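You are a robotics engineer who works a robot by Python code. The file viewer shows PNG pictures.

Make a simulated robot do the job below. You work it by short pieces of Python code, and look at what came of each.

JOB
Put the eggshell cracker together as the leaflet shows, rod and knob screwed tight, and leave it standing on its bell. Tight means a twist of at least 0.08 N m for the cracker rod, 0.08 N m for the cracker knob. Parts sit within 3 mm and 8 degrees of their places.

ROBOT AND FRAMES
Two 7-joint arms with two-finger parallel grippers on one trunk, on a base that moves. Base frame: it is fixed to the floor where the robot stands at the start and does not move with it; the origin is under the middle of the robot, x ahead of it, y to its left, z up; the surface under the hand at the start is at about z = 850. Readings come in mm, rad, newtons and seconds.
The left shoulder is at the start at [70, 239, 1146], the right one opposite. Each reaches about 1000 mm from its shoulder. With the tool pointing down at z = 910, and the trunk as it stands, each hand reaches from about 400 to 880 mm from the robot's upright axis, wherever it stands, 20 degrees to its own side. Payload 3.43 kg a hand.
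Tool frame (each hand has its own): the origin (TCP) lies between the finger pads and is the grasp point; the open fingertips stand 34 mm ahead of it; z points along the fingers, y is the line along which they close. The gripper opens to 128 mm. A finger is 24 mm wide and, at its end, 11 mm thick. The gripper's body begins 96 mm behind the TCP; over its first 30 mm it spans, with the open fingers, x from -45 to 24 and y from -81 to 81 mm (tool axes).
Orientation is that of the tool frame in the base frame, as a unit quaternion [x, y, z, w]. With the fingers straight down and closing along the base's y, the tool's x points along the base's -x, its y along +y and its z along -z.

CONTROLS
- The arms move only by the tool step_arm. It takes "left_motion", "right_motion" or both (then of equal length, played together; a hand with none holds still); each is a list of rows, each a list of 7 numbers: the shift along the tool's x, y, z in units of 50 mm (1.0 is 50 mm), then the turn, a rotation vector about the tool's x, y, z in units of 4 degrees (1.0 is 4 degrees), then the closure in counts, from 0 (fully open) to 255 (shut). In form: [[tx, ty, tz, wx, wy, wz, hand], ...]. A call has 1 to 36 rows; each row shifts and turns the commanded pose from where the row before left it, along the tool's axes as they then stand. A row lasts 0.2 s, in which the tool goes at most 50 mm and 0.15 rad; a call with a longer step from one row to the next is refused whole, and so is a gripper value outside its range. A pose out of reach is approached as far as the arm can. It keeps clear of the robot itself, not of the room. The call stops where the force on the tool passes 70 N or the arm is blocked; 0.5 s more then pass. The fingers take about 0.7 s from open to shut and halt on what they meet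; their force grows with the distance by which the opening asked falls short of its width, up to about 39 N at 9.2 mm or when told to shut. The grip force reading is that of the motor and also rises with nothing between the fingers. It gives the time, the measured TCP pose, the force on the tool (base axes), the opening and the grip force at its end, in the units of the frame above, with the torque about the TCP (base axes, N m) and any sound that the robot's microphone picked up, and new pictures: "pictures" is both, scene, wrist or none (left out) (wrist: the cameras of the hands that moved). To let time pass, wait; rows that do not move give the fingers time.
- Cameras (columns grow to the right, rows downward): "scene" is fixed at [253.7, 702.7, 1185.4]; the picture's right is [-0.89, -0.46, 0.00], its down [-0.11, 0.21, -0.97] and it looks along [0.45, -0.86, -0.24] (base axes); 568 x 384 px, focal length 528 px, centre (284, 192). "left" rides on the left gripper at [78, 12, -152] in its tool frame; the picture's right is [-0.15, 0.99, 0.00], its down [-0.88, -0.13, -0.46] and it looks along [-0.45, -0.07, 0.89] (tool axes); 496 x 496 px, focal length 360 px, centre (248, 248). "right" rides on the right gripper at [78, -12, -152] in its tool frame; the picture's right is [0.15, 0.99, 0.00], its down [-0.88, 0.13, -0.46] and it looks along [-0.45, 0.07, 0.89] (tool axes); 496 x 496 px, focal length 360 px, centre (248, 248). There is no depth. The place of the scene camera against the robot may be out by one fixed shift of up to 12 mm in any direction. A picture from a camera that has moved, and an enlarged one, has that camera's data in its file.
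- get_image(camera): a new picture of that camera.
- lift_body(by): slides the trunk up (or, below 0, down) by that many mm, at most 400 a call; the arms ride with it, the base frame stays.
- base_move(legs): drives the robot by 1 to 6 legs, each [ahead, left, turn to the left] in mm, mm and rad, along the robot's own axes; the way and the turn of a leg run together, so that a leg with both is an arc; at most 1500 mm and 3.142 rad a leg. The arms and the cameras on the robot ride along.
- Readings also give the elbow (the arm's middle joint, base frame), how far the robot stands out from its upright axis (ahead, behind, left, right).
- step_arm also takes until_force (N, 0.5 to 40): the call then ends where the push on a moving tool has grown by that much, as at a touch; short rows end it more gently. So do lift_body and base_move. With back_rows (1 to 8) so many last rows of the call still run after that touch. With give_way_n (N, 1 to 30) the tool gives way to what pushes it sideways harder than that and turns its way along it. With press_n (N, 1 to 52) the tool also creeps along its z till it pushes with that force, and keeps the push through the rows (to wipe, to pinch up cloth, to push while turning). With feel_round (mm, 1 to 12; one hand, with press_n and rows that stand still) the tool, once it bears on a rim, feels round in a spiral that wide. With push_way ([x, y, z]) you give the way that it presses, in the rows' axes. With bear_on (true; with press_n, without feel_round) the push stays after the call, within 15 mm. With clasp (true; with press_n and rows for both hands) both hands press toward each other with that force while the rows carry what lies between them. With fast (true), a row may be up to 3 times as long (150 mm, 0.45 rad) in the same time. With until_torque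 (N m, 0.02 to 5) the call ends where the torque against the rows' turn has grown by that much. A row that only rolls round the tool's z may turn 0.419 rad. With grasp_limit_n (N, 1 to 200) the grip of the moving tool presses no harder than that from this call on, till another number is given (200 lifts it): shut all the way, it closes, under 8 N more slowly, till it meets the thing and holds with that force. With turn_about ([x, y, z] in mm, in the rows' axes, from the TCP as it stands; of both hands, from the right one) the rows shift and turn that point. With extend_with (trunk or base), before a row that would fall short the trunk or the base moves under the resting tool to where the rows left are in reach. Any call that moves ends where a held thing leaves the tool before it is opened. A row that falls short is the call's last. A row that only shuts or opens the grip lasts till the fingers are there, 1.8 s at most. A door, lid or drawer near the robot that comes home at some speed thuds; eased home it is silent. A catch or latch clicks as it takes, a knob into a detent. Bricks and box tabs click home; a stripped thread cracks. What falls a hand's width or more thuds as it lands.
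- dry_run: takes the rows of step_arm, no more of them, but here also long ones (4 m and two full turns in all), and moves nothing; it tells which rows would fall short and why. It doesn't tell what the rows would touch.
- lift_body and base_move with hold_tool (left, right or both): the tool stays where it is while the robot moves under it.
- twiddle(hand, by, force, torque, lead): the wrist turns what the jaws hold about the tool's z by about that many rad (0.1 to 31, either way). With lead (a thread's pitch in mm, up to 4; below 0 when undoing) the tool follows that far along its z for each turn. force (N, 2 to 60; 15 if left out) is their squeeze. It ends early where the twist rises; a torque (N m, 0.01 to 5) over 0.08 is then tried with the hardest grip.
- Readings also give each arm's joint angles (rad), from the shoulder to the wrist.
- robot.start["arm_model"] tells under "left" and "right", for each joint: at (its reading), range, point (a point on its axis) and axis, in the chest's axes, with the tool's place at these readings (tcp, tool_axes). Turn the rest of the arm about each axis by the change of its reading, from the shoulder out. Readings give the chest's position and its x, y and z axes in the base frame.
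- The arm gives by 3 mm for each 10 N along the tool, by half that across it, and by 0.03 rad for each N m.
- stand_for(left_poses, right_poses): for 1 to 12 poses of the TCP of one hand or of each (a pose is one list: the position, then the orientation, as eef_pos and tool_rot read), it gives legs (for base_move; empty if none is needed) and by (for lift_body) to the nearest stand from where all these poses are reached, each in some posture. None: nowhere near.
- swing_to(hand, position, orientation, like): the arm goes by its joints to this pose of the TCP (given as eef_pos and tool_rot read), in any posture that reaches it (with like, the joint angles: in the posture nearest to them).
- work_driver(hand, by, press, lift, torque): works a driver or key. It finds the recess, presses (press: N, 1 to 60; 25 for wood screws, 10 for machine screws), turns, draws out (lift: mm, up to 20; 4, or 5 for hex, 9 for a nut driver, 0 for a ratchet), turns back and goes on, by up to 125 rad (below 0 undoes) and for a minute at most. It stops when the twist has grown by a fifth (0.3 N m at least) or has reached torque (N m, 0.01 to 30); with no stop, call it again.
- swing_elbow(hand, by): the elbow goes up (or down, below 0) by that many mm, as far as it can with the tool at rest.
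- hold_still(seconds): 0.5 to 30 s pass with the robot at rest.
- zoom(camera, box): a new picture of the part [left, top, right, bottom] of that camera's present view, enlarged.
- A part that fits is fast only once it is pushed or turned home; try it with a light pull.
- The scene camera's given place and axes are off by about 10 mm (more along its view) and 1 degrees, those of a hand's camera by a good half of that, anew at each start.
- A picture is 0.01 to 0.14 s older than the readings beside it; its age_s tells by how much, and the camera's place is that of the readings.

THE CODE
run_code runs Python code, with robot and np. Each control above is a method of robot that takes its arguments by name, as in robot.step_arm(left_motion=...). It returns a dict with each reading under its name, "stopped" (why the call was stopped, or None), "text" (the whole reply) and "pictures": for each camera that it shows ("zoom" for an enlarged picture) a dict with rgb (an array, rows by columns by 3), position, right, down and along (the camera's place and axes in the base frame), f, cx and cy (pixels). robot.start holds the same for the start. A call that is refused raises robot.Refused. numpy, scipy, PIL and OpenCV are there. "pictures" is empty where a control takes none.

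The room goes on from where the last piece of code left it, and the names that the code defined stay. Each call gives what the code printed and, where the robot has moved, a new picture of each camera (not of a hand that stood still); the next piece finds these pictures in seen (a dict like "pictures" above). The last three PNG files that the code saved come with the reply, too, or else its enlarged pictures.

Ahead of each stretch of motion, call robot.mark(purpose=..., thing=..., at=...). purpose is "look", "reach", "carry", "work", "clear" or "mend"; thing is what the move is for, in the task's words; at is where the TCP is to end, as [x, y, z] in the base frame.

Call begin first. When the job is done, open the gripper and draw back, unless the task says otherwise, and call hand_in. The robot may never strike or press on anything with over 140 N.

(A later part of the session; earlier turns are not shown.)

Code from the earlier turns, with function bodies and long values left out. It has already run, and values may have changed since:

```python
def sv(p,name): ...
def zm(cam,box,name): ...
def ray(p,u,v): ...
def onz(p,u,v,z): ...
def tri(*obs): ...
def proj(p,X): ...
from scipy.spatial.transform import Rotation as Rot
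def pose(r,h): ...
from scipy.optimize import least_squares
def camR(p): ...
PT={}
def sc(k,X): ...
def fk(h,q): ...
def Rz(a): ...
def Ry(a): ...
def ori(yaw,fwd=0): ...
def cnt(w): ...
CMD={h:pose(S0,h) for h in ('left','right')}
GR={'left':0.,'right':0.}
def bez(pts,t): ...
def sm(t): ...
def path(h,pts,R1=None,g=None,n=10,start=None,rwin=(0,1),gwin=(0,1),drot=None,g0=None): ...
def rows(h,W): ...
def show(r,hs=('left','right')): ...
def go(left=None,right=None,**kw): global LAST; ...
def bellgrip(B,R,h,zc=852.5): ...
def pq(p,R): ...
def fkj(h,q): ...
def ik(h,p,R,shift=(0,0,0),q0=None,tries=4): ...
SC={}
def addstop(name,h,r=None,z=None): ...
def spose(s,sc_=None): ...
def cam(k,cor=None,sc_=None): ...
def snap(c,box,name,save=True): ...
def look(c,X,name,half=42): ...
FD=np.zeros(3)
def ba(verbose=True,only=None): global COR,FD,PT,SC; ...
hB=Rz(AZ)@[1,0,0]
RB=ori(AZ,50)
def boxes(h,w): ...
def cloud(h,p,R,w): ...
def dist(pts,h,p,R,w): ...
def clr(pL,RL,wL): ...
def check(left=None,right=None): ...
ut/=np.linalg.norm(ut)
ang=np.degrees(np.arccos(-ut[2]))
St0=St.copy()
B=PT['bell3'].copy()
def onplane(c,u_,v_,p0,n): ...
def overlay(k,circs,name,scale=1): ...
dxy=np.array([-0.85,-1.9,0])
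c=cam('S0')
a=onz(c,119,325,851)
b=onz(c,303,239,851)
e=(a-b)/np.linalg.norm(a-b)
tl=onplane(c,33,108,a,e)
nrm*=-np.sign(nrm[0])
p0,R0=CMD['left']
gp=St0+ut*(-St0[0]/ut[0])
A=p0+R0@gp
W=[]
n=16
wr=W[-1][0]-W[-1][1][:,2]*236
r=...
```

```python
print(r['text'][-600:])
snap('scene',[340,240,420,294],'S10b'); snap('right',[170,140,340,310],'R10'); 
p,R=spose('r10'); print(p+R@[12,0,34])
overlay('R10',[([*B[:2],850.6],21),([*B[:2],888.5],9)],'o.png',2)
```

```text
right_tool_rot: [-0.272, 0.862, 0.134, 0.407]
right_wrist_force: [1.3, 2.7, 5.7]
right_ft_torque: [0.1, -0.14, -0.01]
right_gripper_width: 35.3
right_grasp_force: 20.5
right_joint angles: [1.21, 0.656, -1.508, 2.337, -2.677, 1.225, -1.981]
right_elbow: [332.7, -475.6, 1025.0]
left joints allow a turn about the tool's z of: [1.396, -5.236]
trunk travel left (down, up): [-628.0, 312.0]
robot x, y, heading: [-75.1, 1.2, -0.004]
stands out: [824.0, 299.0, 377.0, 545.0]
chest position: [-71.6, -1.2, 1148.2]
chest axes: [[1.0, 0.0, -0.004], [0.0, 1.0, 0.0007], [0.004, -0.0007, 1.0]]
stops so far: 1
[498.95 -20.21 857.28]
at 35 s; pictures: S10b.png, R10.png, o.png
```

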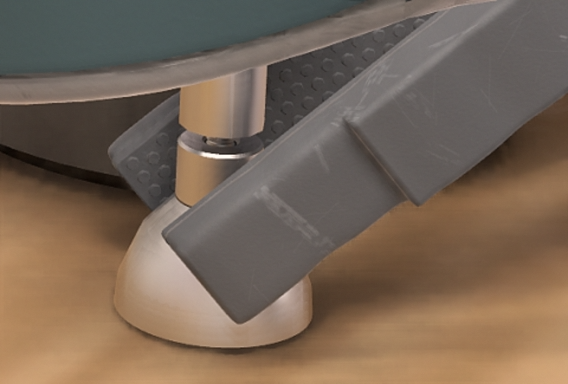

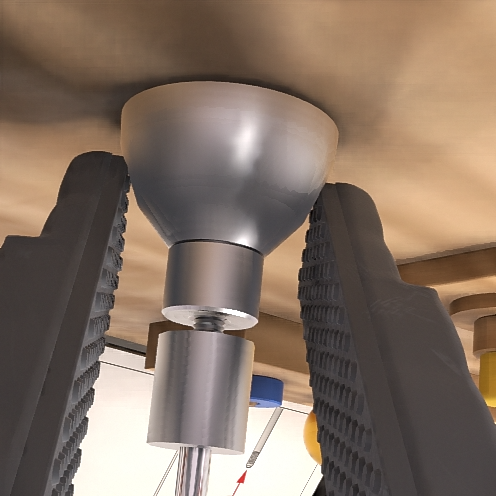

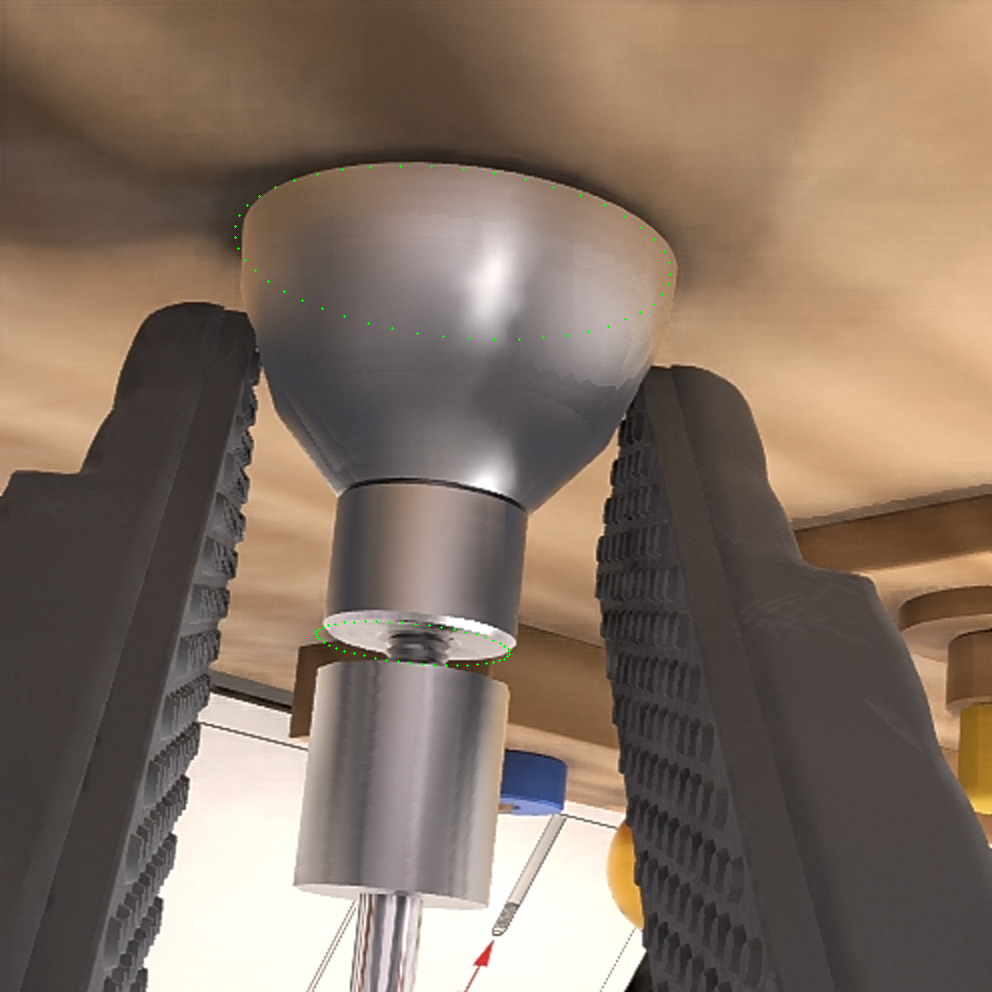

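```python
Bn,e=tri((cam('S10b'),220,145),(cam('R10'),210,317)); print(Bn,e)
Bn=Bn+[0.6,0.4,0]
tgt=bellgrip(Bn,RB,hB,852.4)+0.7*hB-np.array([-0.4,0.3,1.4]); p0=CMD['right'][0]; print(p0,tgt)
W=[(p0,RB,cnt(44)),(p0+(tgt-p0)*0.3,RB,cnt(46)),(p0+(tgt-p0)*0.75,RB,cnt(46)),(tgt,RB,cnt(46)),(tgt,RB,255)]
robot.mark(purpose='mend',thing='cracker bell',at=[float(x) for x in tgt])
r=go(right=W,grasp_limit_n=16)
addstop('l11','left');addstop('r11','right')
snap('scene',[340,240,420,294],'S11'); snap('right',[170,140,340,310],'R11')
```

```text
[497.45 -21.52 887.54] [0.26, 0.26]
[485.01 -31.52 883.01] [485.65 -30.38 882.05]
t 37.7 stopped None
left pos [508.7 -14.4 958.6] err [-0.41 -0.15  0.7 ] roterr [-0.02 -0.06  0.14] F [-1.6, 0.1, 3.3] T [-0.01, 0.09, -0.02] w 5.0 gf 20.7 
   q [1.417, 0.209, -1.424, 0.991, -0.756, 1.812, -1.709] elbow [414.9, 298.1, 1085.0]
right pos [485.9 -31.  884.5] err [ 0.25 -0.62  2.45] roterr [ 0.39 -0.16  0.1 ] F [0.8, 1.5, 2.2] T [0.02, -0.08, 0.02] w 37.7 gf 13.8 
   q [1.208, 0.649, -1.511, 2.33, -2.677, 1.23, -1.984] elbow [332.4, -471.1, 1025.6]
at 38 s; pictures: scene, right, S11.png, R11.png
```

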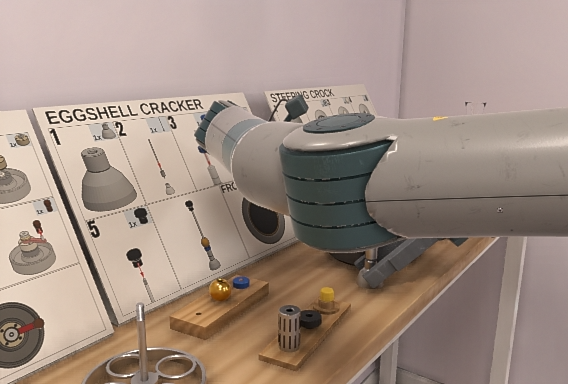

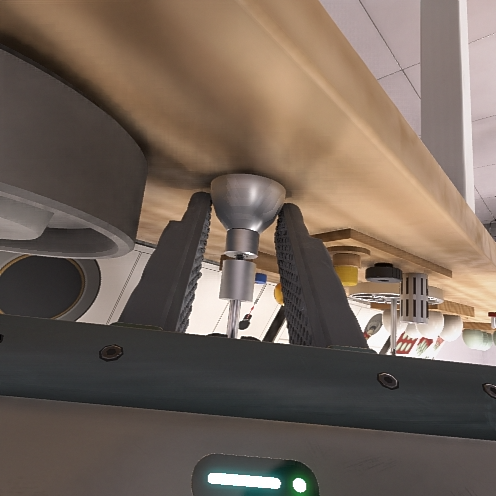

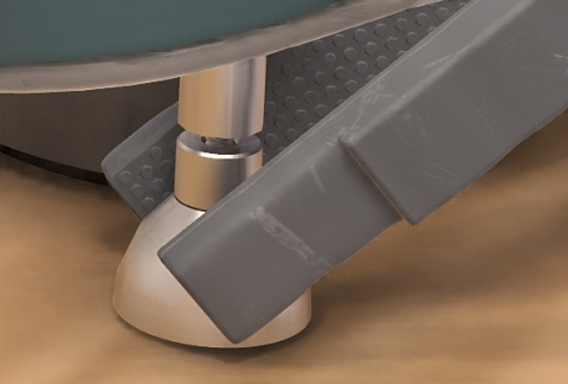

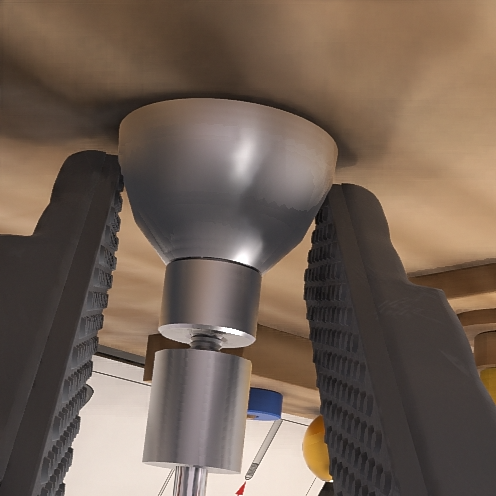

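```python
p0,R0=CMD['left']
robot.mark(purpose='reach',thing='cracker rod',at=[497.5,-21.5,1018])
r=go(left=[(p0,R0,cnt(20))])
addstop('l12','left');addstop('r12','right')
snap('scene',[340,240,420,294],'S12'); snap('right',[180,215,300,335],'R12'); snap('left',[170,40,330,320],'L12')
```

```text
t 39.1 stopped None
left pos [508.6 -14.6 958.7] err [-0.51 -0.35  0.8 ] roterr [ 0.15 -0.07  0.16] F [0.0, 0.4, -0.2] T [-0.05, -0.02, 0.02] w 19.9 gf 0.1 
   q [1.417, 0.209, -1.424, 0.993, -0.756, 1.812, -1.707] elbow [414.9, 298.1, 1085.0]
right pos [485.8 -31.  884.5] err [ 0.15 -0.62  2.45] roterr [ 0.39 -0.16  0.1 ] F [0.7, -0.1, 3.2] T [0.03, -0.11, 0.0] w 37.7 gf 13.3 
   q [1.208, 0.649, -1.511, 2.332, -2.679, 1.232, -1.984] elbow [329.6, -472.0, 1021.1]
at 39 s; pictures: scene, left, S12.png, R12.png, L12.png
```

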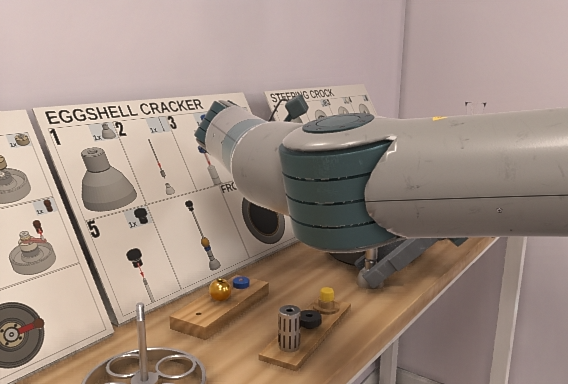

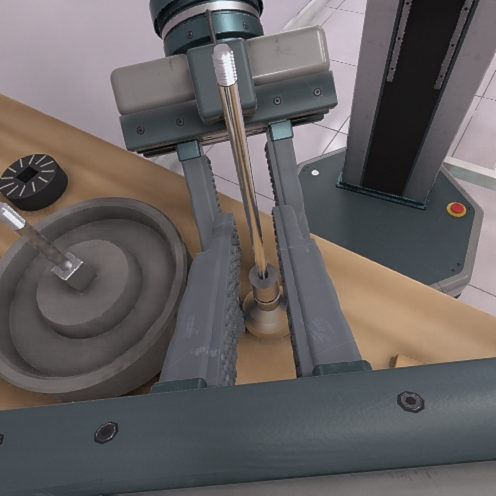

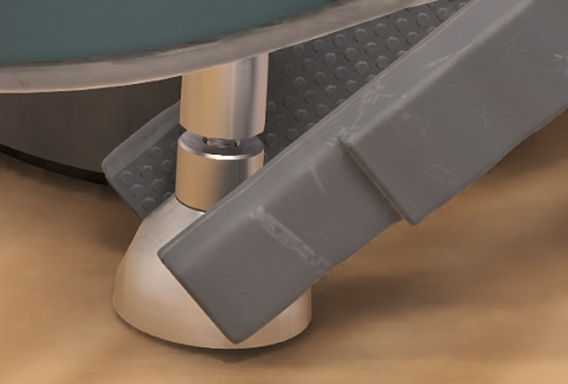

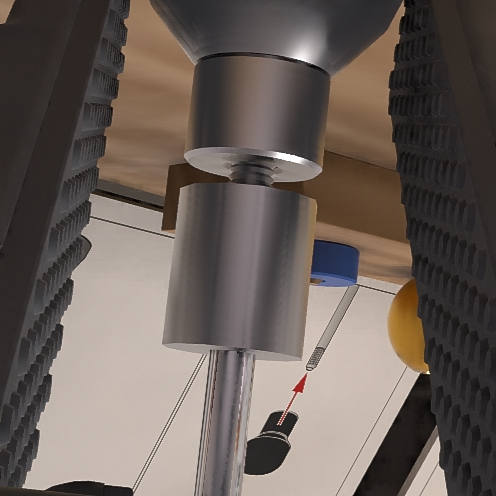

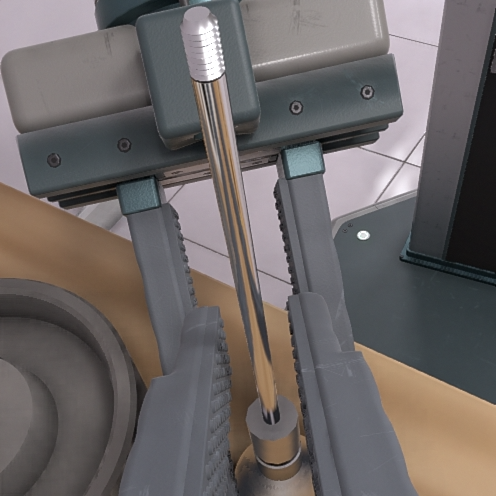

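```python
Bn,e=tri((cam('S12'),220.5,144.5),(cam('R12'),253,165)); p,R=spose('l12'); print(Bn,e,'top',onz(cam('L12'),197,11,1052.6),'collar',onz(cam('L12'),272,416,912.6))
p0,R0=CMD['left']; A0=p0+R0@gp; A1=np.array([497.3,-21.8,1020-15.7])-[-0.5,0.4,1]
W=[]; n=16
for i in range(1,n+1):
    t=i/n; s=0.5*t+0.5*sm(t); Q=ori(30+65*s,-ang*(1-s)); W.append((A0+(A1-A0)*(1-(1-s)**1.5)-Q@gp,Q,cnt(20)))
print([clr(q,Q,20) for q,Q,g in W]); rod=np.array([[497.3,-21.8,z] for z in np.linspace(912,1053,40)]); print([round(dist(rod,'left',q,Q,20),1) for q,Q,g in W])
if check(left=W):
    r=go(left=W)
    addstop('l13','left');addstop('r13','right')
    snap('scene',[330,135,430,225],'S13'); snap('scene',[320,195,430,295],'S13b'); snap('left',[190,150,330,340],'L13')
```

```text
[497.17 -21.01 887.83] [0.31, 0.31] top [ 495.74  -22.91 1052.6 ] collar [496.47 -22.5  912.6 ]
[np.float64(29.2), np.float64(32.8), np.float64(35.6), np.float64(38.6), np.float64(36.1), np.float64(34.0), np.float64(32.3), np.float64(31.3), np.float64(30.8), np.float64(30.8), np.float64(31.0), np.float64(31.5), np.float64(32.1), np.float64(32.6), np.float64(33.0), np.float64(33.3)]
[np.float64(9.4), np.float64(9.5), np.float64(9.7), np.float64(9.8), np.float64(10.0), np.float64(9.9), np.float64(9.8), np.float64(9.7), np.float64(9.6), np.float64(9.5), np.float64(9.5), np.float64(9.5), np.float64(9.5), np.float64(9.5), np.float64(9.5), np.float64(9.5)]
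left 16 max step 5.8 0.119
every row is in reach
t 43.5 stopped None
left pos [ 497.3  -20.8 1017.8] err [-0.5   1.4  -1.23] roterr [-0.07 -0.25  0.11] F [0.2, -0.3, 0.3] T [0.01, -0.02, 0.01] w 19.9 gf 0.1 
   q [1.951, 0.213, -1.794, 1.644, -1.216, 1.41, -0.122] elbow [392.1, 297.3, 1296.4]
right pos [485.7 -31.  884.5] err [ 0.05 -0.62  2.45] roterr [ 0.39 -0.16  0.1 ] F [1.6, 0.5, 3.8] T [0.0, -0.09, 0.0] w 37.7 gf 13.3 
   q [1.21, 0.649, -1.511, 2.332, -2.677, 1.23, -1.984] elbow [332.4, -471.2, 1019.9]
at 43 s; pictures: scene, left, S13.png, S13b.png, L13.png
```

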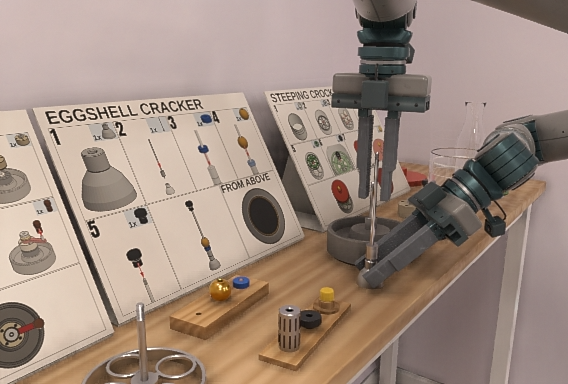

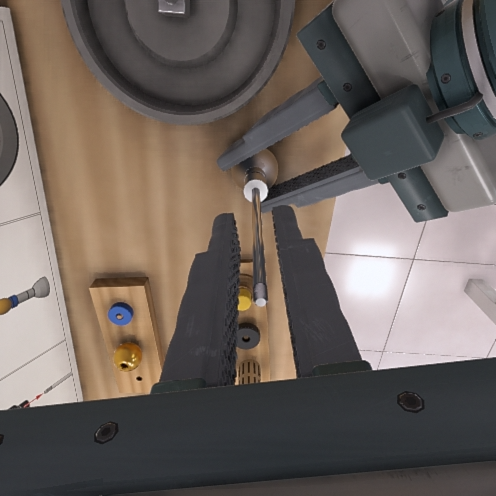

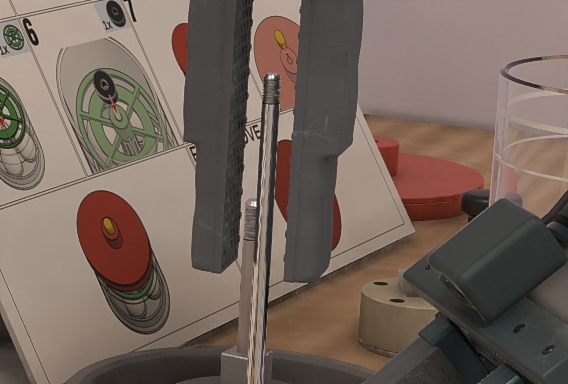

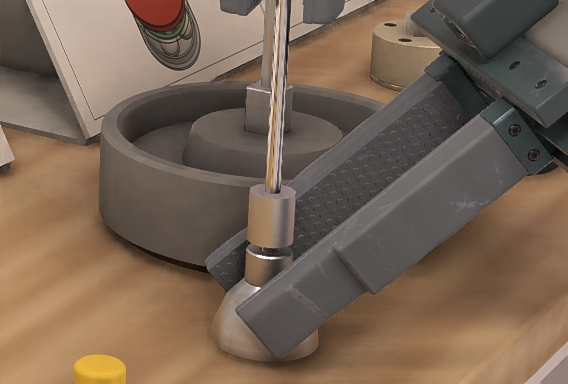

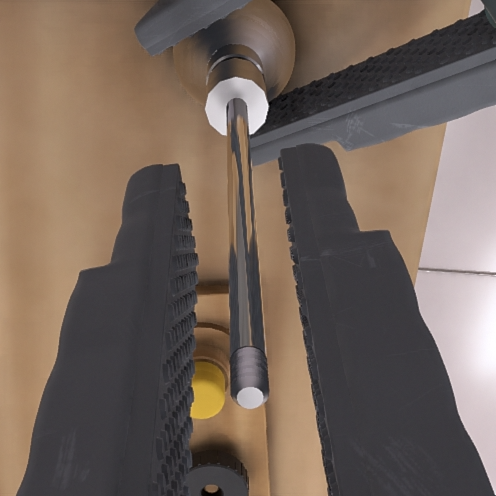

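```python
p,R=spose('l13')
t,e=tri((cam('L13'),250,397),(cam('S13'),272,74)); print(t,e,R.T@(t-p))
t2,e=tri((cam('L13'),237,107),(cam('S13b'),273,190)); print(t2,e,R.T@(t2-p), np.linalg.norm(t-t2)); print(p,R[:,2])
```

```text
[ 497.43  -21.46 1052.41] [0.09, 0.09] [ -0.86   0.45 -34.08]
[497.25 -21.62 913.18] [0.05, 0.05] [ -1.2    1.41 105.15] 139.23146211845815
[ 498.16  -22.38 1018.34] [ 0.01 -0.   -1.  ]
at 43 s; pictures: none, as the robot has not moved
```

```python
p0,R0=CMD['left']; ax=(t2-t)/np.linalg.norm(t2-t); dR=Rot.from_rotvec(np.cross(R[:,2],ax)*0.85).as_matrix()
robot.mark(purpose='work',thing='cracker rod',at=[497.3,-21.6,1014])
r=go(left=[(p0+R0@[-0.8,0.65,0],dR@R0,cnt(14))])
r=robot.twiddle(hand='left',by=26,force=15,torque=0.14,lead=1.4); LAST=r; print(r['text'])
CMD['left']=pose(r,'left'); GR['left']=cnt(r['left_gripper_width'])
addstop('l14','left');addstop('r14','right')
snap('scene',[320,195,430,295],'S14b'); snap('right',[170,160,340,330],'R14'); snap('left',[190,150,330,340],'L14')
```

```text
t 44.1 stopped None
left pos [ 496.1  -23.4 1017.7] err [-0.98 -1.94 -1.33] roterr [0.05 0.15 0.11] F [0.5, 0.1, -0.1] T [0.0, -0.02, 0.02] w 14.2 gf 0.1 
   q [1.948, 0.208, -1.792, 1.634, -1.204, 1.421, -0.129] elbow [390.2, 297.4, 1298.8]
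right pos [485.6 -31.  884.5] err [-0.05 -0.62  2.45] roterr [ 0.39 -0.16  0.1 ] F [1.5, 0.5, 3.9] T [0.03, -0.1, 0.0] w 37.7 gf 13.5 
   q [1.21, 0.649, -1.511, 2.332, -2.677, 1.232, -1.984] elbow [333.6, -471.8, 1019.0]
clock: 106.2
left_eef_pos: [497.6, -22.8, 1015.6]
left_tool_rot: [0.217, 0.976, 0.002, -0.011]
left_wrist_force: [0.9, 0.5, 0.4]
left_mean force: [-0.32, -0.06, -0.1]
left_ft_torque: [0.0, -0.03, -0.01]
left_gripper_width: 12.4
left_grasp_force: 0.0
left_joint angles: [1.614, 0.204, -1.34, 1.621, -1.499, 1.819, -2.149]
left_elbow: [420.6, 292.3, 1170.5]
right_eef_pos: [485.6, -30.0, 886.6]
right_tool_rot: [-0.272, 0.863, 0.131, 0.405]
right_wrist_force: [-0.3, 0.2, 5.1]
right_mean force: [0.05, -0.67, 5.62]
right_ft_torque: [0.02, -0.1, -0.01]
right_gripper_width: 36.7
right_grasp_force: 13.6
right_joint angles: [1.21, 0.651, -1.51, 2.332, -2.677, 1.227, -1.984]
right_elbow: [330.0, -472.8, 1019.8]
trunk travel left (down, up): [-627.0, 313.0]
robot x, y, heading: [-75.1, 1.2, -0.004]
stands out: [626.0, 299.0, 364.0, 543.0]
chest position: [-73.2, -1.0, 1144.4]
chest axes: [[1.0, -0.0001, -0.0039], [0.0001, 1.0, 0.0008], [0.0039, -0.0008, 1.0]]
stops so far: 1
fingers rolled: 23.911
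strokes: 11
stopped: it turns too hard, or the strokes slip, at about 0.10 N m
at 106 s; pictures: scene, left, S14b.png, R14.png, L14.png
```

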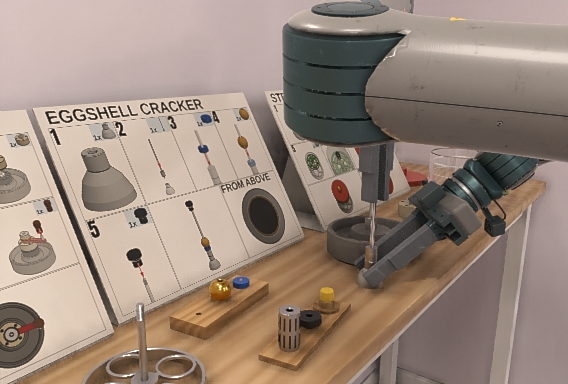

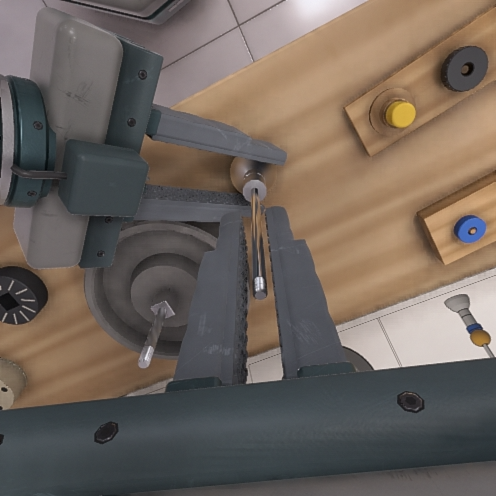

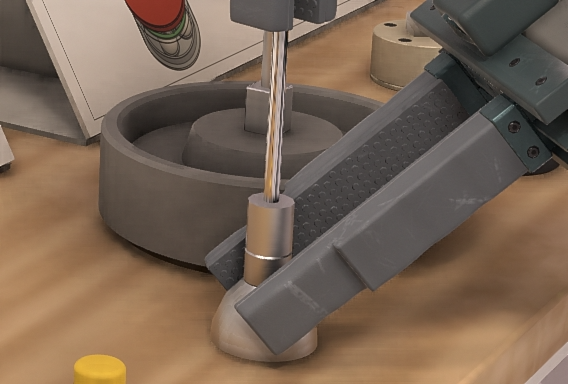

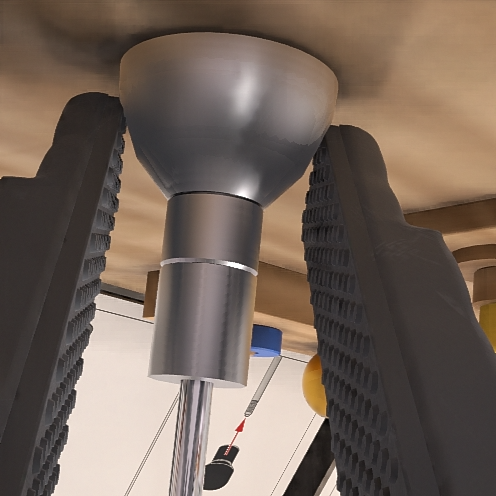

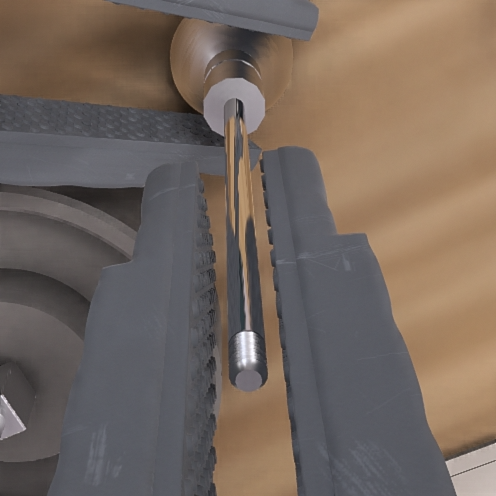

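```python
CMD['left']=(spose('l14')[0]-[-0.4,0,0.5],spose('l14')[1])
p0,R0=CMD['left']; RR=ori(70,-15)
ringC=PT['ring']-[0,0,4.5]
def pick_pose(Cc,R,xt,zcorner):
    # centre of the part at tool x=xt, lowest fingertip corner at zcorner
    zt=34+((Cc[2]-zcorner)-R[2,0]*(xt+12))/R[2,2]
    return Cc-R@[xt,0,zt],np.array([xt,0,zt])
pr_,ringT=pick_pose(ringC,RR,-2.5,869.2); print(pr_,ringT,pr_+RR@[-12,0,34])
pre=pr_+[0,0,30]
W1=[(p0-R0[:,0]*d_+[0,0,d_*0.1],R0,cnt(w_)) for d_,w_ in ((2,26),(8,36),(18,36))]
W2=path('left',[W1[-1][0]-R0[:,0]*50+[10,30,10],pre+[-10,-10,95],pre],RR,cnt(36),n=16,start=W1[-1][:2],g0=cnt(36))
W=W1+W2
rod=np.array([[497.3,-21.8,z] for z in np.linspace(908,1049,40)])
print([float(clr(q,Q,36)) for q,Q,g in W]); print([float(round(dist(rod,'left',q,Q,128*(1-g/255)),1)) for q,Q,g in W])
print('ball',dist(PT['ball'][None],'left',pr_,RR,36)-15,'leaflet',((cloud('left',pr_,RR,36)-a)@nrm).min())
pp=np.array([497.3,-21.8,913])-RR@ringT; print('place',clr(pp,RR,34),dist(rod[5:],'left',pp,RR,24))
if check(left=W):
    robot.mark(purpose='reach',thing='blue ring',at=[float(x) for x in pr_])
    r=go(left=W,grasp_limit_n=15)
    addstop('l15','left')
    look('left',PT['ring'],'L15',85); look('scene',PT['ring']+[0,0,15],'S15',34)
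```

```text
[643.97 120.23 905.15] [-2.5   0.   33.26] [644.92 122.86 869.2 ]
[26.4, 29.4, 34.4, 38.7, 46.4, 57.6, 72.1, 89.6, 109.6, 124.7, 137.2, 147.7, 154.1, 157.3, 158.7, 158.3, 156.7, 154.6, 152.8]
[12.1, 17.1, 18.5, 20.4, 22.1, 26.3, 34.1, 46.1, 61.6, 80.0, 100.0, 120.4, 136.8, 142.0, 144.9, 145.2, 144.9, 144.6, 144.7]
ball 18.5225386031833 leaflet 41.391271159041935
place 4.4 6.904429090043191
left 19 max step 22.1 0.13
every row is in reach
t 110.9 stopped None
left pos [642.7 123.1 935.8] err [-1.27  2.87  0.65] roterr [-0.18 -0.1   0.32] F [-0.6, 0.0, 0.3] T [0.01, 0.01, 0.01] w 36.3 gf 0.0 
   q [1.532, 0.436, -1.436, 1.211, -1.408, 1.555, -1.138] elbow [393.6, 390.7, 1136.1]
right pos [485.6 -30.  886.6] err [-0.05  0.38  4.55] roterr [ 0.49 -0.13  0.14] F [0.2, -2.5, 5.2] T [0.04, 0.0, 0.0] w 36.7 gf 13.6 
   q [1.21, 0.651, -1.508, 2.332, -2.677, 1.229, -1.983] elbow [330.0, -472.8, 1019.8]
at 111 s; pictures: scene, left, L15.png, S15.png
```

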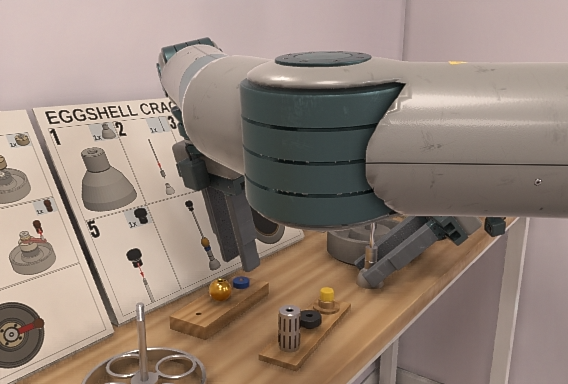

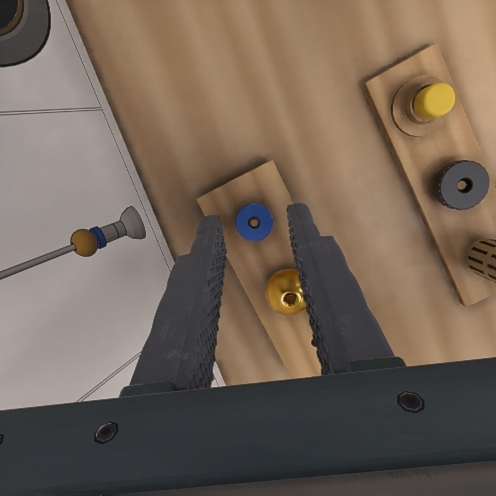

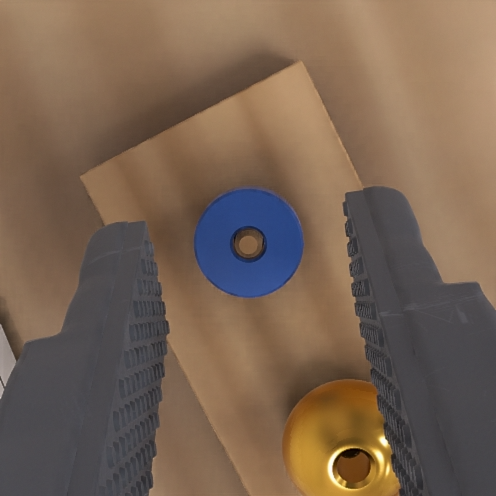

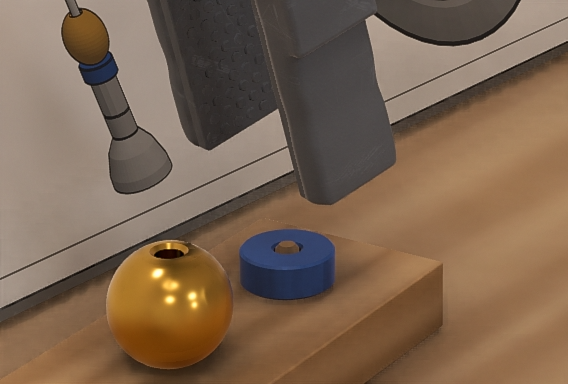

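```python
def resect(s,obs,kn=()):
    def res(x):
        s_=dict(SC); s_[s]=x; r=[]
        for X,k,u_,v_ in obs:
            c=cam(k,None,s_); X=PT[X] if isinstance(X,str) else np.array(X); r+=list((proj(c,X)-[u_,v_])*((X-c['position'])@c['along'])/c['f']/0.3)
        p,R=spose(s,s_)
        for t_,k,u_,v_ in kn:
            c=cam(k); X=p+R@(np.array(t_)+np.sign(t_)*FD); r+=list((proj(c,X)-[u_,v_])*((X-c['position'])@c['along'])/c['f']/0.4)
        return np.r_[r,x[:3]/0.7,x[3:]/0.002]
    o=least_squares(res,np.zeros(6),x_scale='jac'); SC[s]=o.x; print('resect',o.x[:3],np.degrees(o.x[3:]),o.fun[:-6]); return spose(s)
p,R=resect('l15',[('ring','L15',248.5,243),('blkC','L15',301,62),('blkD','L15',80,177),('ballhole','L15',351,468)],[([-12,-18.1,34],'S15',208,151),([-12,18.1,34],'S15',302,198)])
print(p,p-CMD['left'][0])
p0,R0=CMD['left']; tgt=p0+(pr_-p)
W=path('left',[tgt+[0,0,14],tgt],None,cnt(32),n=6)+[(tgt,R0,cnt(29)),(tgt,R0,255)]
r=go(left=W,grasp_limit_n=15)
addstop('l16','left')
look('left',PT['ring'],'L16',50); look('scene',PT['ring']+[0,0,5],'S16',32)
```

```text
resect [-0.24  0.96  0.66] [ 0.01 -0.   -0.01] [-0.67  1.36  0.37 -0.34 -0.31 -1.14  0.92  0.71  0.42  0.43 -0.52 -0.58]
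[643.1  123.37 936.74] [-0.87  3.13  1.6 ]
t 113.6 stopped None
left pos [642.3 118.5 904.4] err [-2.53  1.4   0.85] roterr [ 0.19 -0.27  0.16] F [-0.1, 0.6, -0.2] T [0.08, -0.05, 0.01] w 22.4 gf 16.3 
   q [1.494, 0.426, -1.45, 1.21, -1.438, 1.515, -1.141] elbow [395.3, 385.0, 1120.0]
right pos [485.6 -29.9 886.6] err [-0.05  0.48  4.55] roterr [ 0.49 -0.13  0.14] F [0.1, -1.8, 4.7] T [0.08, -0.08, -0.03] w 36.7 gf 14.1 
   q [1.21, 0.651, -1.508, 2.332, -2.677, 1.229, -1.983] elbow [330.0, -472.8, 1019.8]
at 114 s; pictures: scene, left, L16.png, S16.png
```

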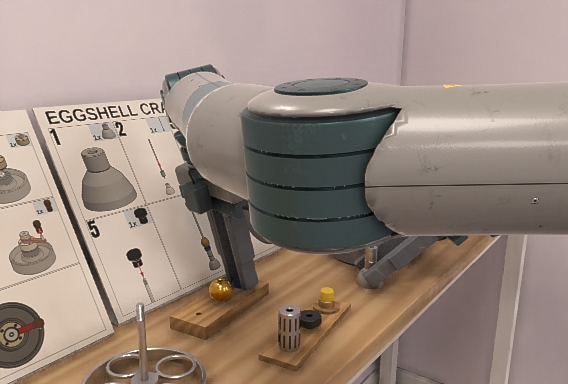

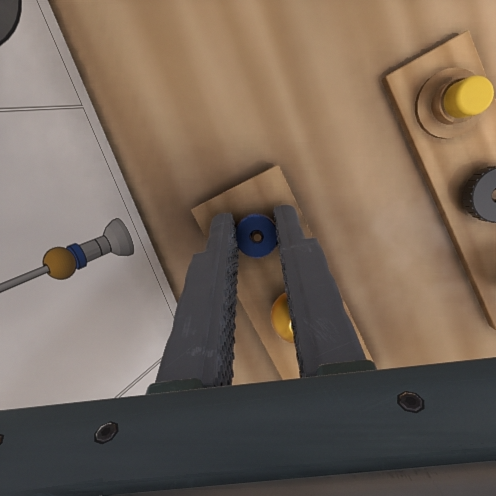

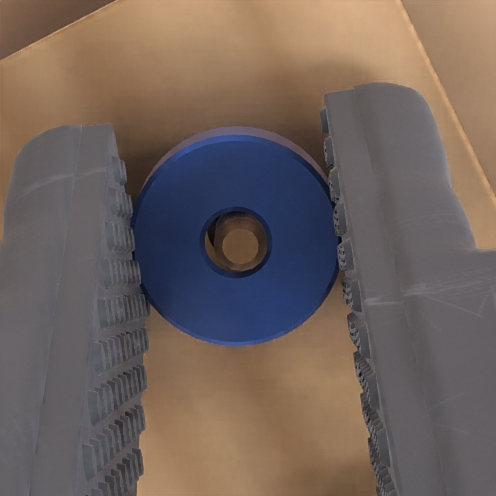

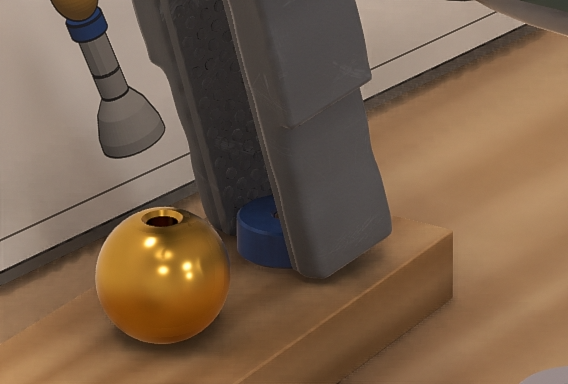

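```python
p,R=spose('l16'); ringTop_t=R.T@(onz(cam('L16'),236,242.5,877)-p); up_t=R.T@[0,0,1]; print(ringTop_t,up_t)
RT=onz(cam('L14'),248,380,1048.3); print(RT,tri((cam('L14'),234,107),(cam('S14b'),271.5,199)), onplane(cam('S14b'),279,40,np.array([497,-22,0]),np.array([0,1,0])))
RT=np.array([497.4,-22.0,1048.3])
p0,R0=CMD['left']; off=p-p0; print(off)
tgt=RT+[0,0,9+7]-R0@ringTop_t-off
W1=[(p0+[0,0,dz],R0,255) for dz in (2,7,16)]
W2=path('left',[p0+[0,0,160],tgt+[40,40,75],tgt+[0,0,40],tgt],None,255,n=16,start=W1[-1][:2]); W=W1+W2
print([float(clr(q,Q,24)) for q,Q,g in W]); print([float(round(dist(rod,'left',q,Q,24),1)) for q,Q,g in W]); print(np.array([q+Q@ringTop_t-RT for q,Q,g in W[-8:]]))
if check(left=W):
    robot.mark(purpose='carry',thing='blue ring',at=[float(x) for x in tgt])
    r=go(left=W)
    addstop('l17','left')
    snap('left',[215,195,299,279],'L17'); look('scene',RT,'S17',32)
```

```text
[-1.9   0.04 28.01] [ 0.25 -0.   -0.97]
[ 497.63  -22.61 1048.3 ] (array([497.6 , -22.43, 909.05]), [0.25, 0.25]) [498.29 -22.   973.5 ]
[-0.35  0.63  1.03]
[150.5, 150.8, 151.7, 153.9, 157.8, 163.8, 171.9, 181.9, 176.4, 164.0, 153.4, 144.0, 133.5, 121.8, 110.4, 100.3, 92.4, 86.7, 83.3]
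[136.4, 137.1, 138.9, 142.5, 148.8, 157.7, 150.3, 132.4, 110.0, 86.7, 68.4, 56.5, 49.2, 43.1, 35.5, 27.7, 21.0, 16.2, 13.6]
[[43.28 40.21 45.08]
 [28.44 26.28 48.19]
 [16.94 15.39 46.07]
 [ 8.92  7.71 40.4 ]
 [ 3.99  2.94 32.98]
 [ 1.48  0.48 25.49]
 [ 0.52 -0.46 19.2 ]
 [ 0.35 -0.63 14.97]]
left 19 max step 35.5 0.0
every row is in reach
t 118.1 stopped None
left pos [ 497.8  -17.3 1090.4] err [-1.84  0.26 -0.42] roterr [-0.04 -0.13  0.22] F [-0.6, 0.7, 0.2] T [-0.01, 0.05, 0.0] w 22.2 gf 16.0 
   q [1.765, 0.326, -1.375, 1.597, -1.232, 1.6, -0.583] elbow [397.5, 348.0, 1233.5]
right pos [485.6 -29.9 886.6] err [-0.05  0.48  4.55] roterr [ 0.62 -0.19  0.17] F [0.5, 0.0, 5.5] T [0.04, -0.03, -0.01] w 36.7 gf 14.0 
   q [1.21, 0.649, -1.506, 2.332, -2.676, 1.23, -1.984] elbow [331.9, -472.4, 1022.4]
at 118 s; pictures: scene, left, L17.png, S17.png
```

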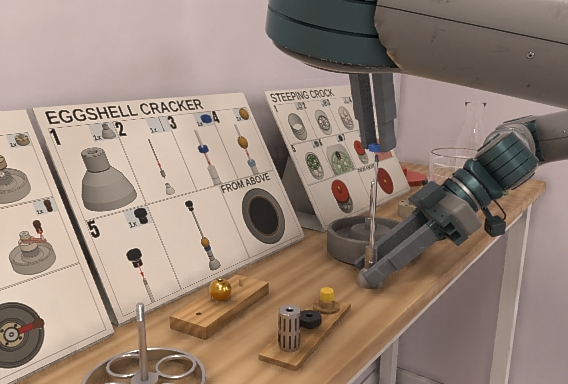

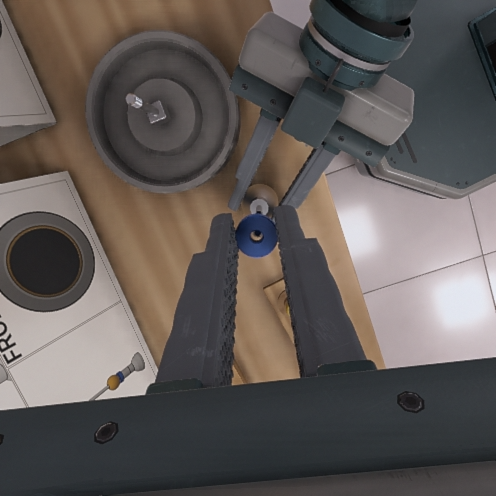

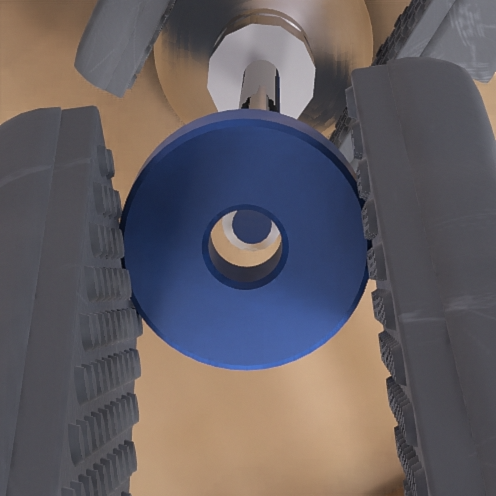

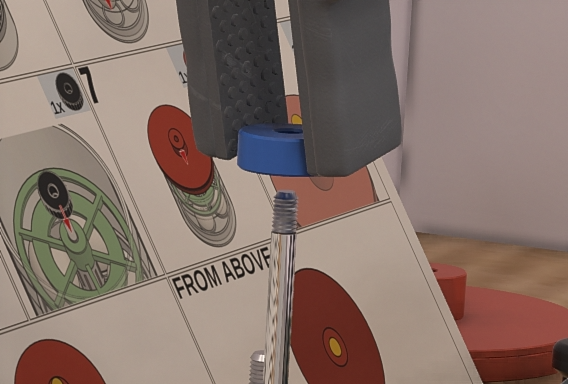

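```python
rt,e1=tri((cam('L17'),252,224),(cam('S17'),286,193)); rg,e2=tri((cam('L17'),245.5,247),(cam('S17'),289,129.5)); col=onz(cam('L17'),261,77,908.7)
print(rt,e1,rg,e2,col,spose('l17')[0])
p,R=spose('l17'); print(R.T@(rg-p))
d_=rt-rg; print(d_)
p0,R0=CMD['left']
for dz in (909+9-rg[2],): print(dz,round(dist(cloud('left',p+[d_[0],d_[1],dz],R,32),'right',*pose(LAST,'right'),37),1))
for yw in (70,55,45):
    Q=ori(yw,-15); q=np.array([rt[0],rt[1],918])-Q@ringTop_t; print(yw,round(dist(cloud('left',q,Q,32),'right',*pose(LAST,'right'),37),1))
```

```text
[ 496.95  -21.72 1048.18] [0.72, 0.72] [ 497.2   -22.33 1063.35] [0.8, 0.8] [496.31 -22.02 908.7 ] [ 498.25  -17.45 1091.04]
[-2.4  -0.62 28.02]
[ -0.24   0.6  -15.17]
-145.34753709177858 1.4
70 1.8
55 3.1
45 5.8
at 118 s; pictures: none, as the robot has not moved
```

```python
p0,R0=CMD['left']; dxy=np.array([d_[0],d_[1],0])
W=[(p0+dxy*f+[0,0,-dz],R0,255) for f,dz in ((0.8,2),(1,4.5),(1,7),(1,10),(1,14),(1,18),(1,22))]
robot.mark(purpose='carry',thing='blue ring',at=[float(x) for x in p0+dxy-[0,0,144.5]])
r=go(left=W,until_force=3)
addstop('l18','left'); snap('left',[215,195,299,279],'L18'); look('scene',RT,'S18',32)
```

```text
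t 119.9 stopped None
left pos [ 497.1  -17.6 1070.2] err [-2.29 -0.65  1.38] roterr [ 0.05 -0.07  0.21] F [-0.2, 0.7, 0.3] T [0.06, 0.0, 0.0] w 22.2 gf 15.6 
   q [1.737, 0.333, -1.389, 1.623, -1.258, 1.576, -0.578] elbow [403.3, 350.2, 1219.7]
right pos [485.6 -29.9 886.6] err [-0.05  0.48  4.55] roterr [ 0.57 -0.21  0.03] F [-0.2, -1.0, 5.0] T [0.0, -0.02, -0.01] w 36.7 gf 13.4 
   q [1.21, 0.649, -1.506, 2.332, -2.676, 1.23, -1.984] elbow [332.0, -474.7, 1023.3]
at 120 s; pictures: scene, left, L18.png, S18.png
```

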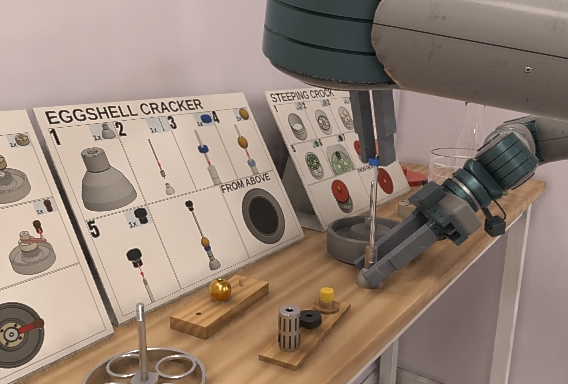

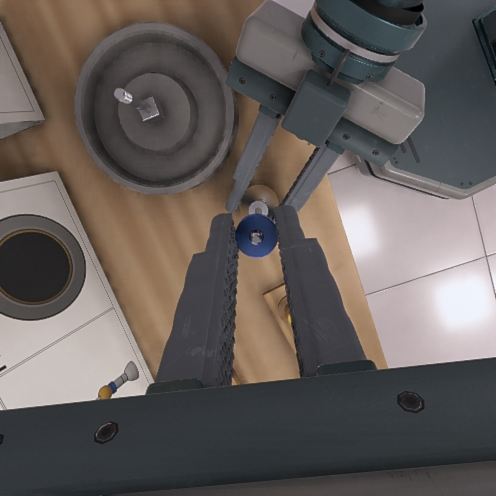

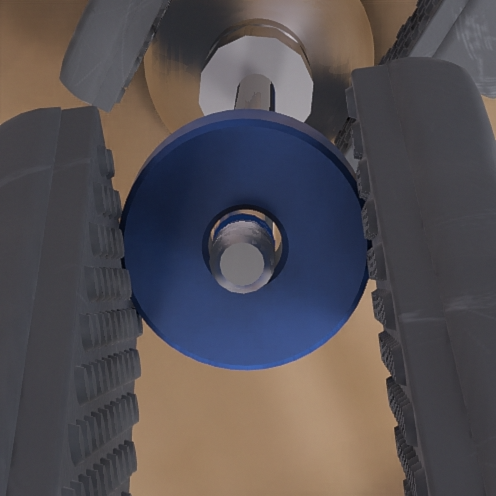

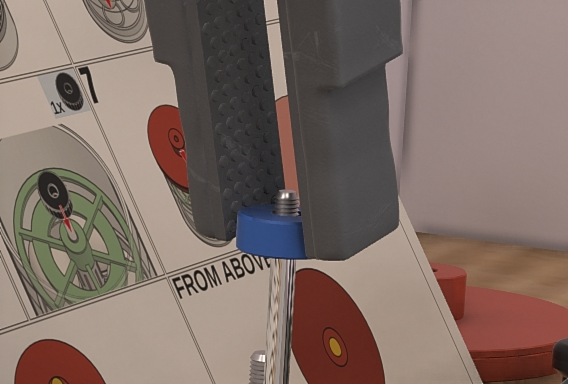

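```python
p0,R0=CMD['left']; rT=np.array([-2.4,0,28.0]); A=p0+R0@rT; W=[]; n=14
for i in range(1,n+1):
    t=i/n; s=0.4*t+0.6*sm(t); Q=Rz(-25*s)@R0; W.append((A+np.array([0.3,0.3,-124])*s-Q@rT,Q,255))
if check(left=W):
    r=go(left=W,until_force=4)
    addstop('l19','left'); addstop('r19','right'); snap('right',[170,190,330,350],'R19'); snap('scene',[320,195,430,295],'S19')
```

```text
left 14 max step 11.5 0.04
every row is in reach
t 125.6 stopped None
left pos [501.8 -17.4 946. ] err [0.31 0.4  1.18] roterr [-0.16 -0.12  0.35] F [0.1, 0.6, -0.1] T [0.0, 0.02, 0.01] w 22.3 gf 15.9 
   q [1.545, 0.307, -1.449, 1.592, -1.372, 1.552, -1.058] elbow [406.7, 335.7, 1138.5]
right pos [485.6 -29.9 886.6] err [-0.05  0.48  4.55] roterr [ 0.62 -0.19  0.17] F [-0.1, -1.1, 5.9] T [0.08, -0.08, 0.0] w 36.7 gf 13.7 
   q [1.21, 0.649, -1.506, 2.332, -2.676, 1.23, -1.984] elbow [331.0, -473.8, 1020.0]
at 126 s; pictures: scene, left, R19.png, S19.png
```

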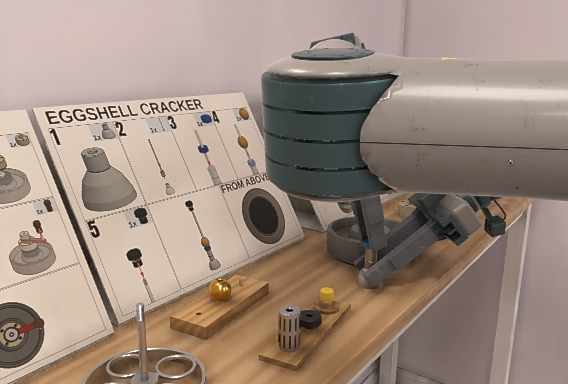

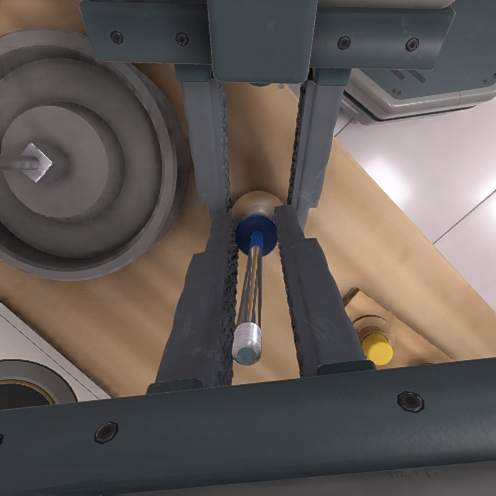

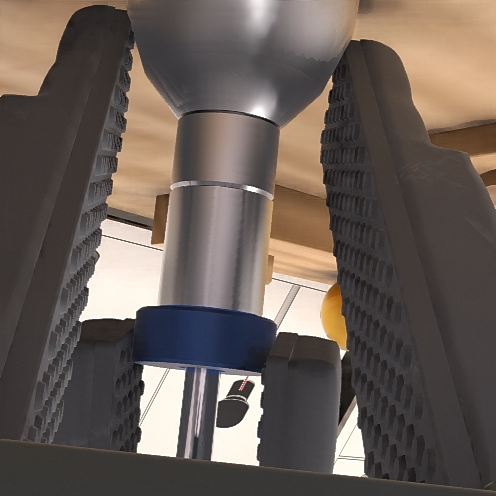

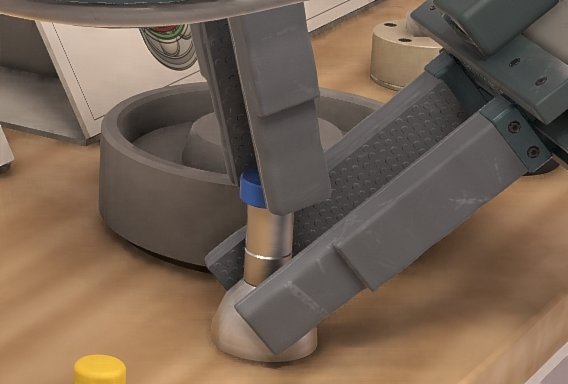

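```python
p0,R0=CMD['left']; hh=Rz(45)@[1,0,0]; ballT=np.array([0,0,26.0]); off=np.array([-0.5,1.0,1.1])
gb=PT['ball']+[0,0,0.3]-R0@ballT-off
W1=[(p0,R0,cnt(32)),(p0+hh*3+[0,0,2],R0,cnt(32)),(p0+hh*11+[0,0,5],R0,cnt(36)),(p0+hh*24+[0,0,9],R0,cnt(44))]
W2=path('left',[p0+hh*110+[0,0,25],gb-hh*15+[0,0,60],gb],None,cnt(44),n=13,start=W1[-1][:2],g0=cnt(44)); W=W1+W2
print([float(round(dist(PT['ball'][None],'left',q,Q,44)-15,1)) for q,Q,g in W],'leaflet',((cloud('left',gb,R0,44)-a)@nrm).min(),(gb-R0[:,2]*236-a)@nrm)
if check(left=W):
    robot.mark(purpose='reach',thing='gold ball',at=[float(x) for x in gb])
    r=go(left=W,grasp_limit_n=20)
    addstop('l20','left'); addstop('r20','right')
    look('left',PT['ball'],'L20',70); look('scene',PT['ball']+[0,0,5],'S20',32); snap('right',[170,190,330,350],'R20')
```

```text
[199.8, 199.0, 195.3, 189.2, 180.9, 167.1, 148.6, 126.5, 102.4, 77.9, 54.8, 34.7, 19.0, 8.9, 5.7, 5.8, 5.9] leaflet 45.246327001069645 171.4158431118627
left 17 max step 26.7 0.0
every row is in reach
t 129.4 stopped None
left pos [648.3 169.1 905.9] err [0.27 1.34 0.14] roterr [-0.1   0.03  0.33] F [-0.5, -0.2, 1.0] T [0.01, -0.02, 0.03] w 44.5 gf 0.1 
   q [1.503, 0.428, -1.445, 1.072, -1.412, 1.655, -1.696] elbow [397.0, 385.5, 1121.1]
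right pos [485.6 -29.9 886.6] err [-0.05  0.48  4.55] roterr [ 0.52 -0.22  0.13] F [0.2, -0.7, 4.9] T [0.09, -0.08, -0.04] w 36.7 gf 13.9 
   q [1.21, 0.651, -1.506, 2.334, -2.676, 1.232, -1.984] elbow [329.6, -470.7, 1023.5]
at 129 s; pictures: scene, left, L20.png, S20.png, R20.png
```

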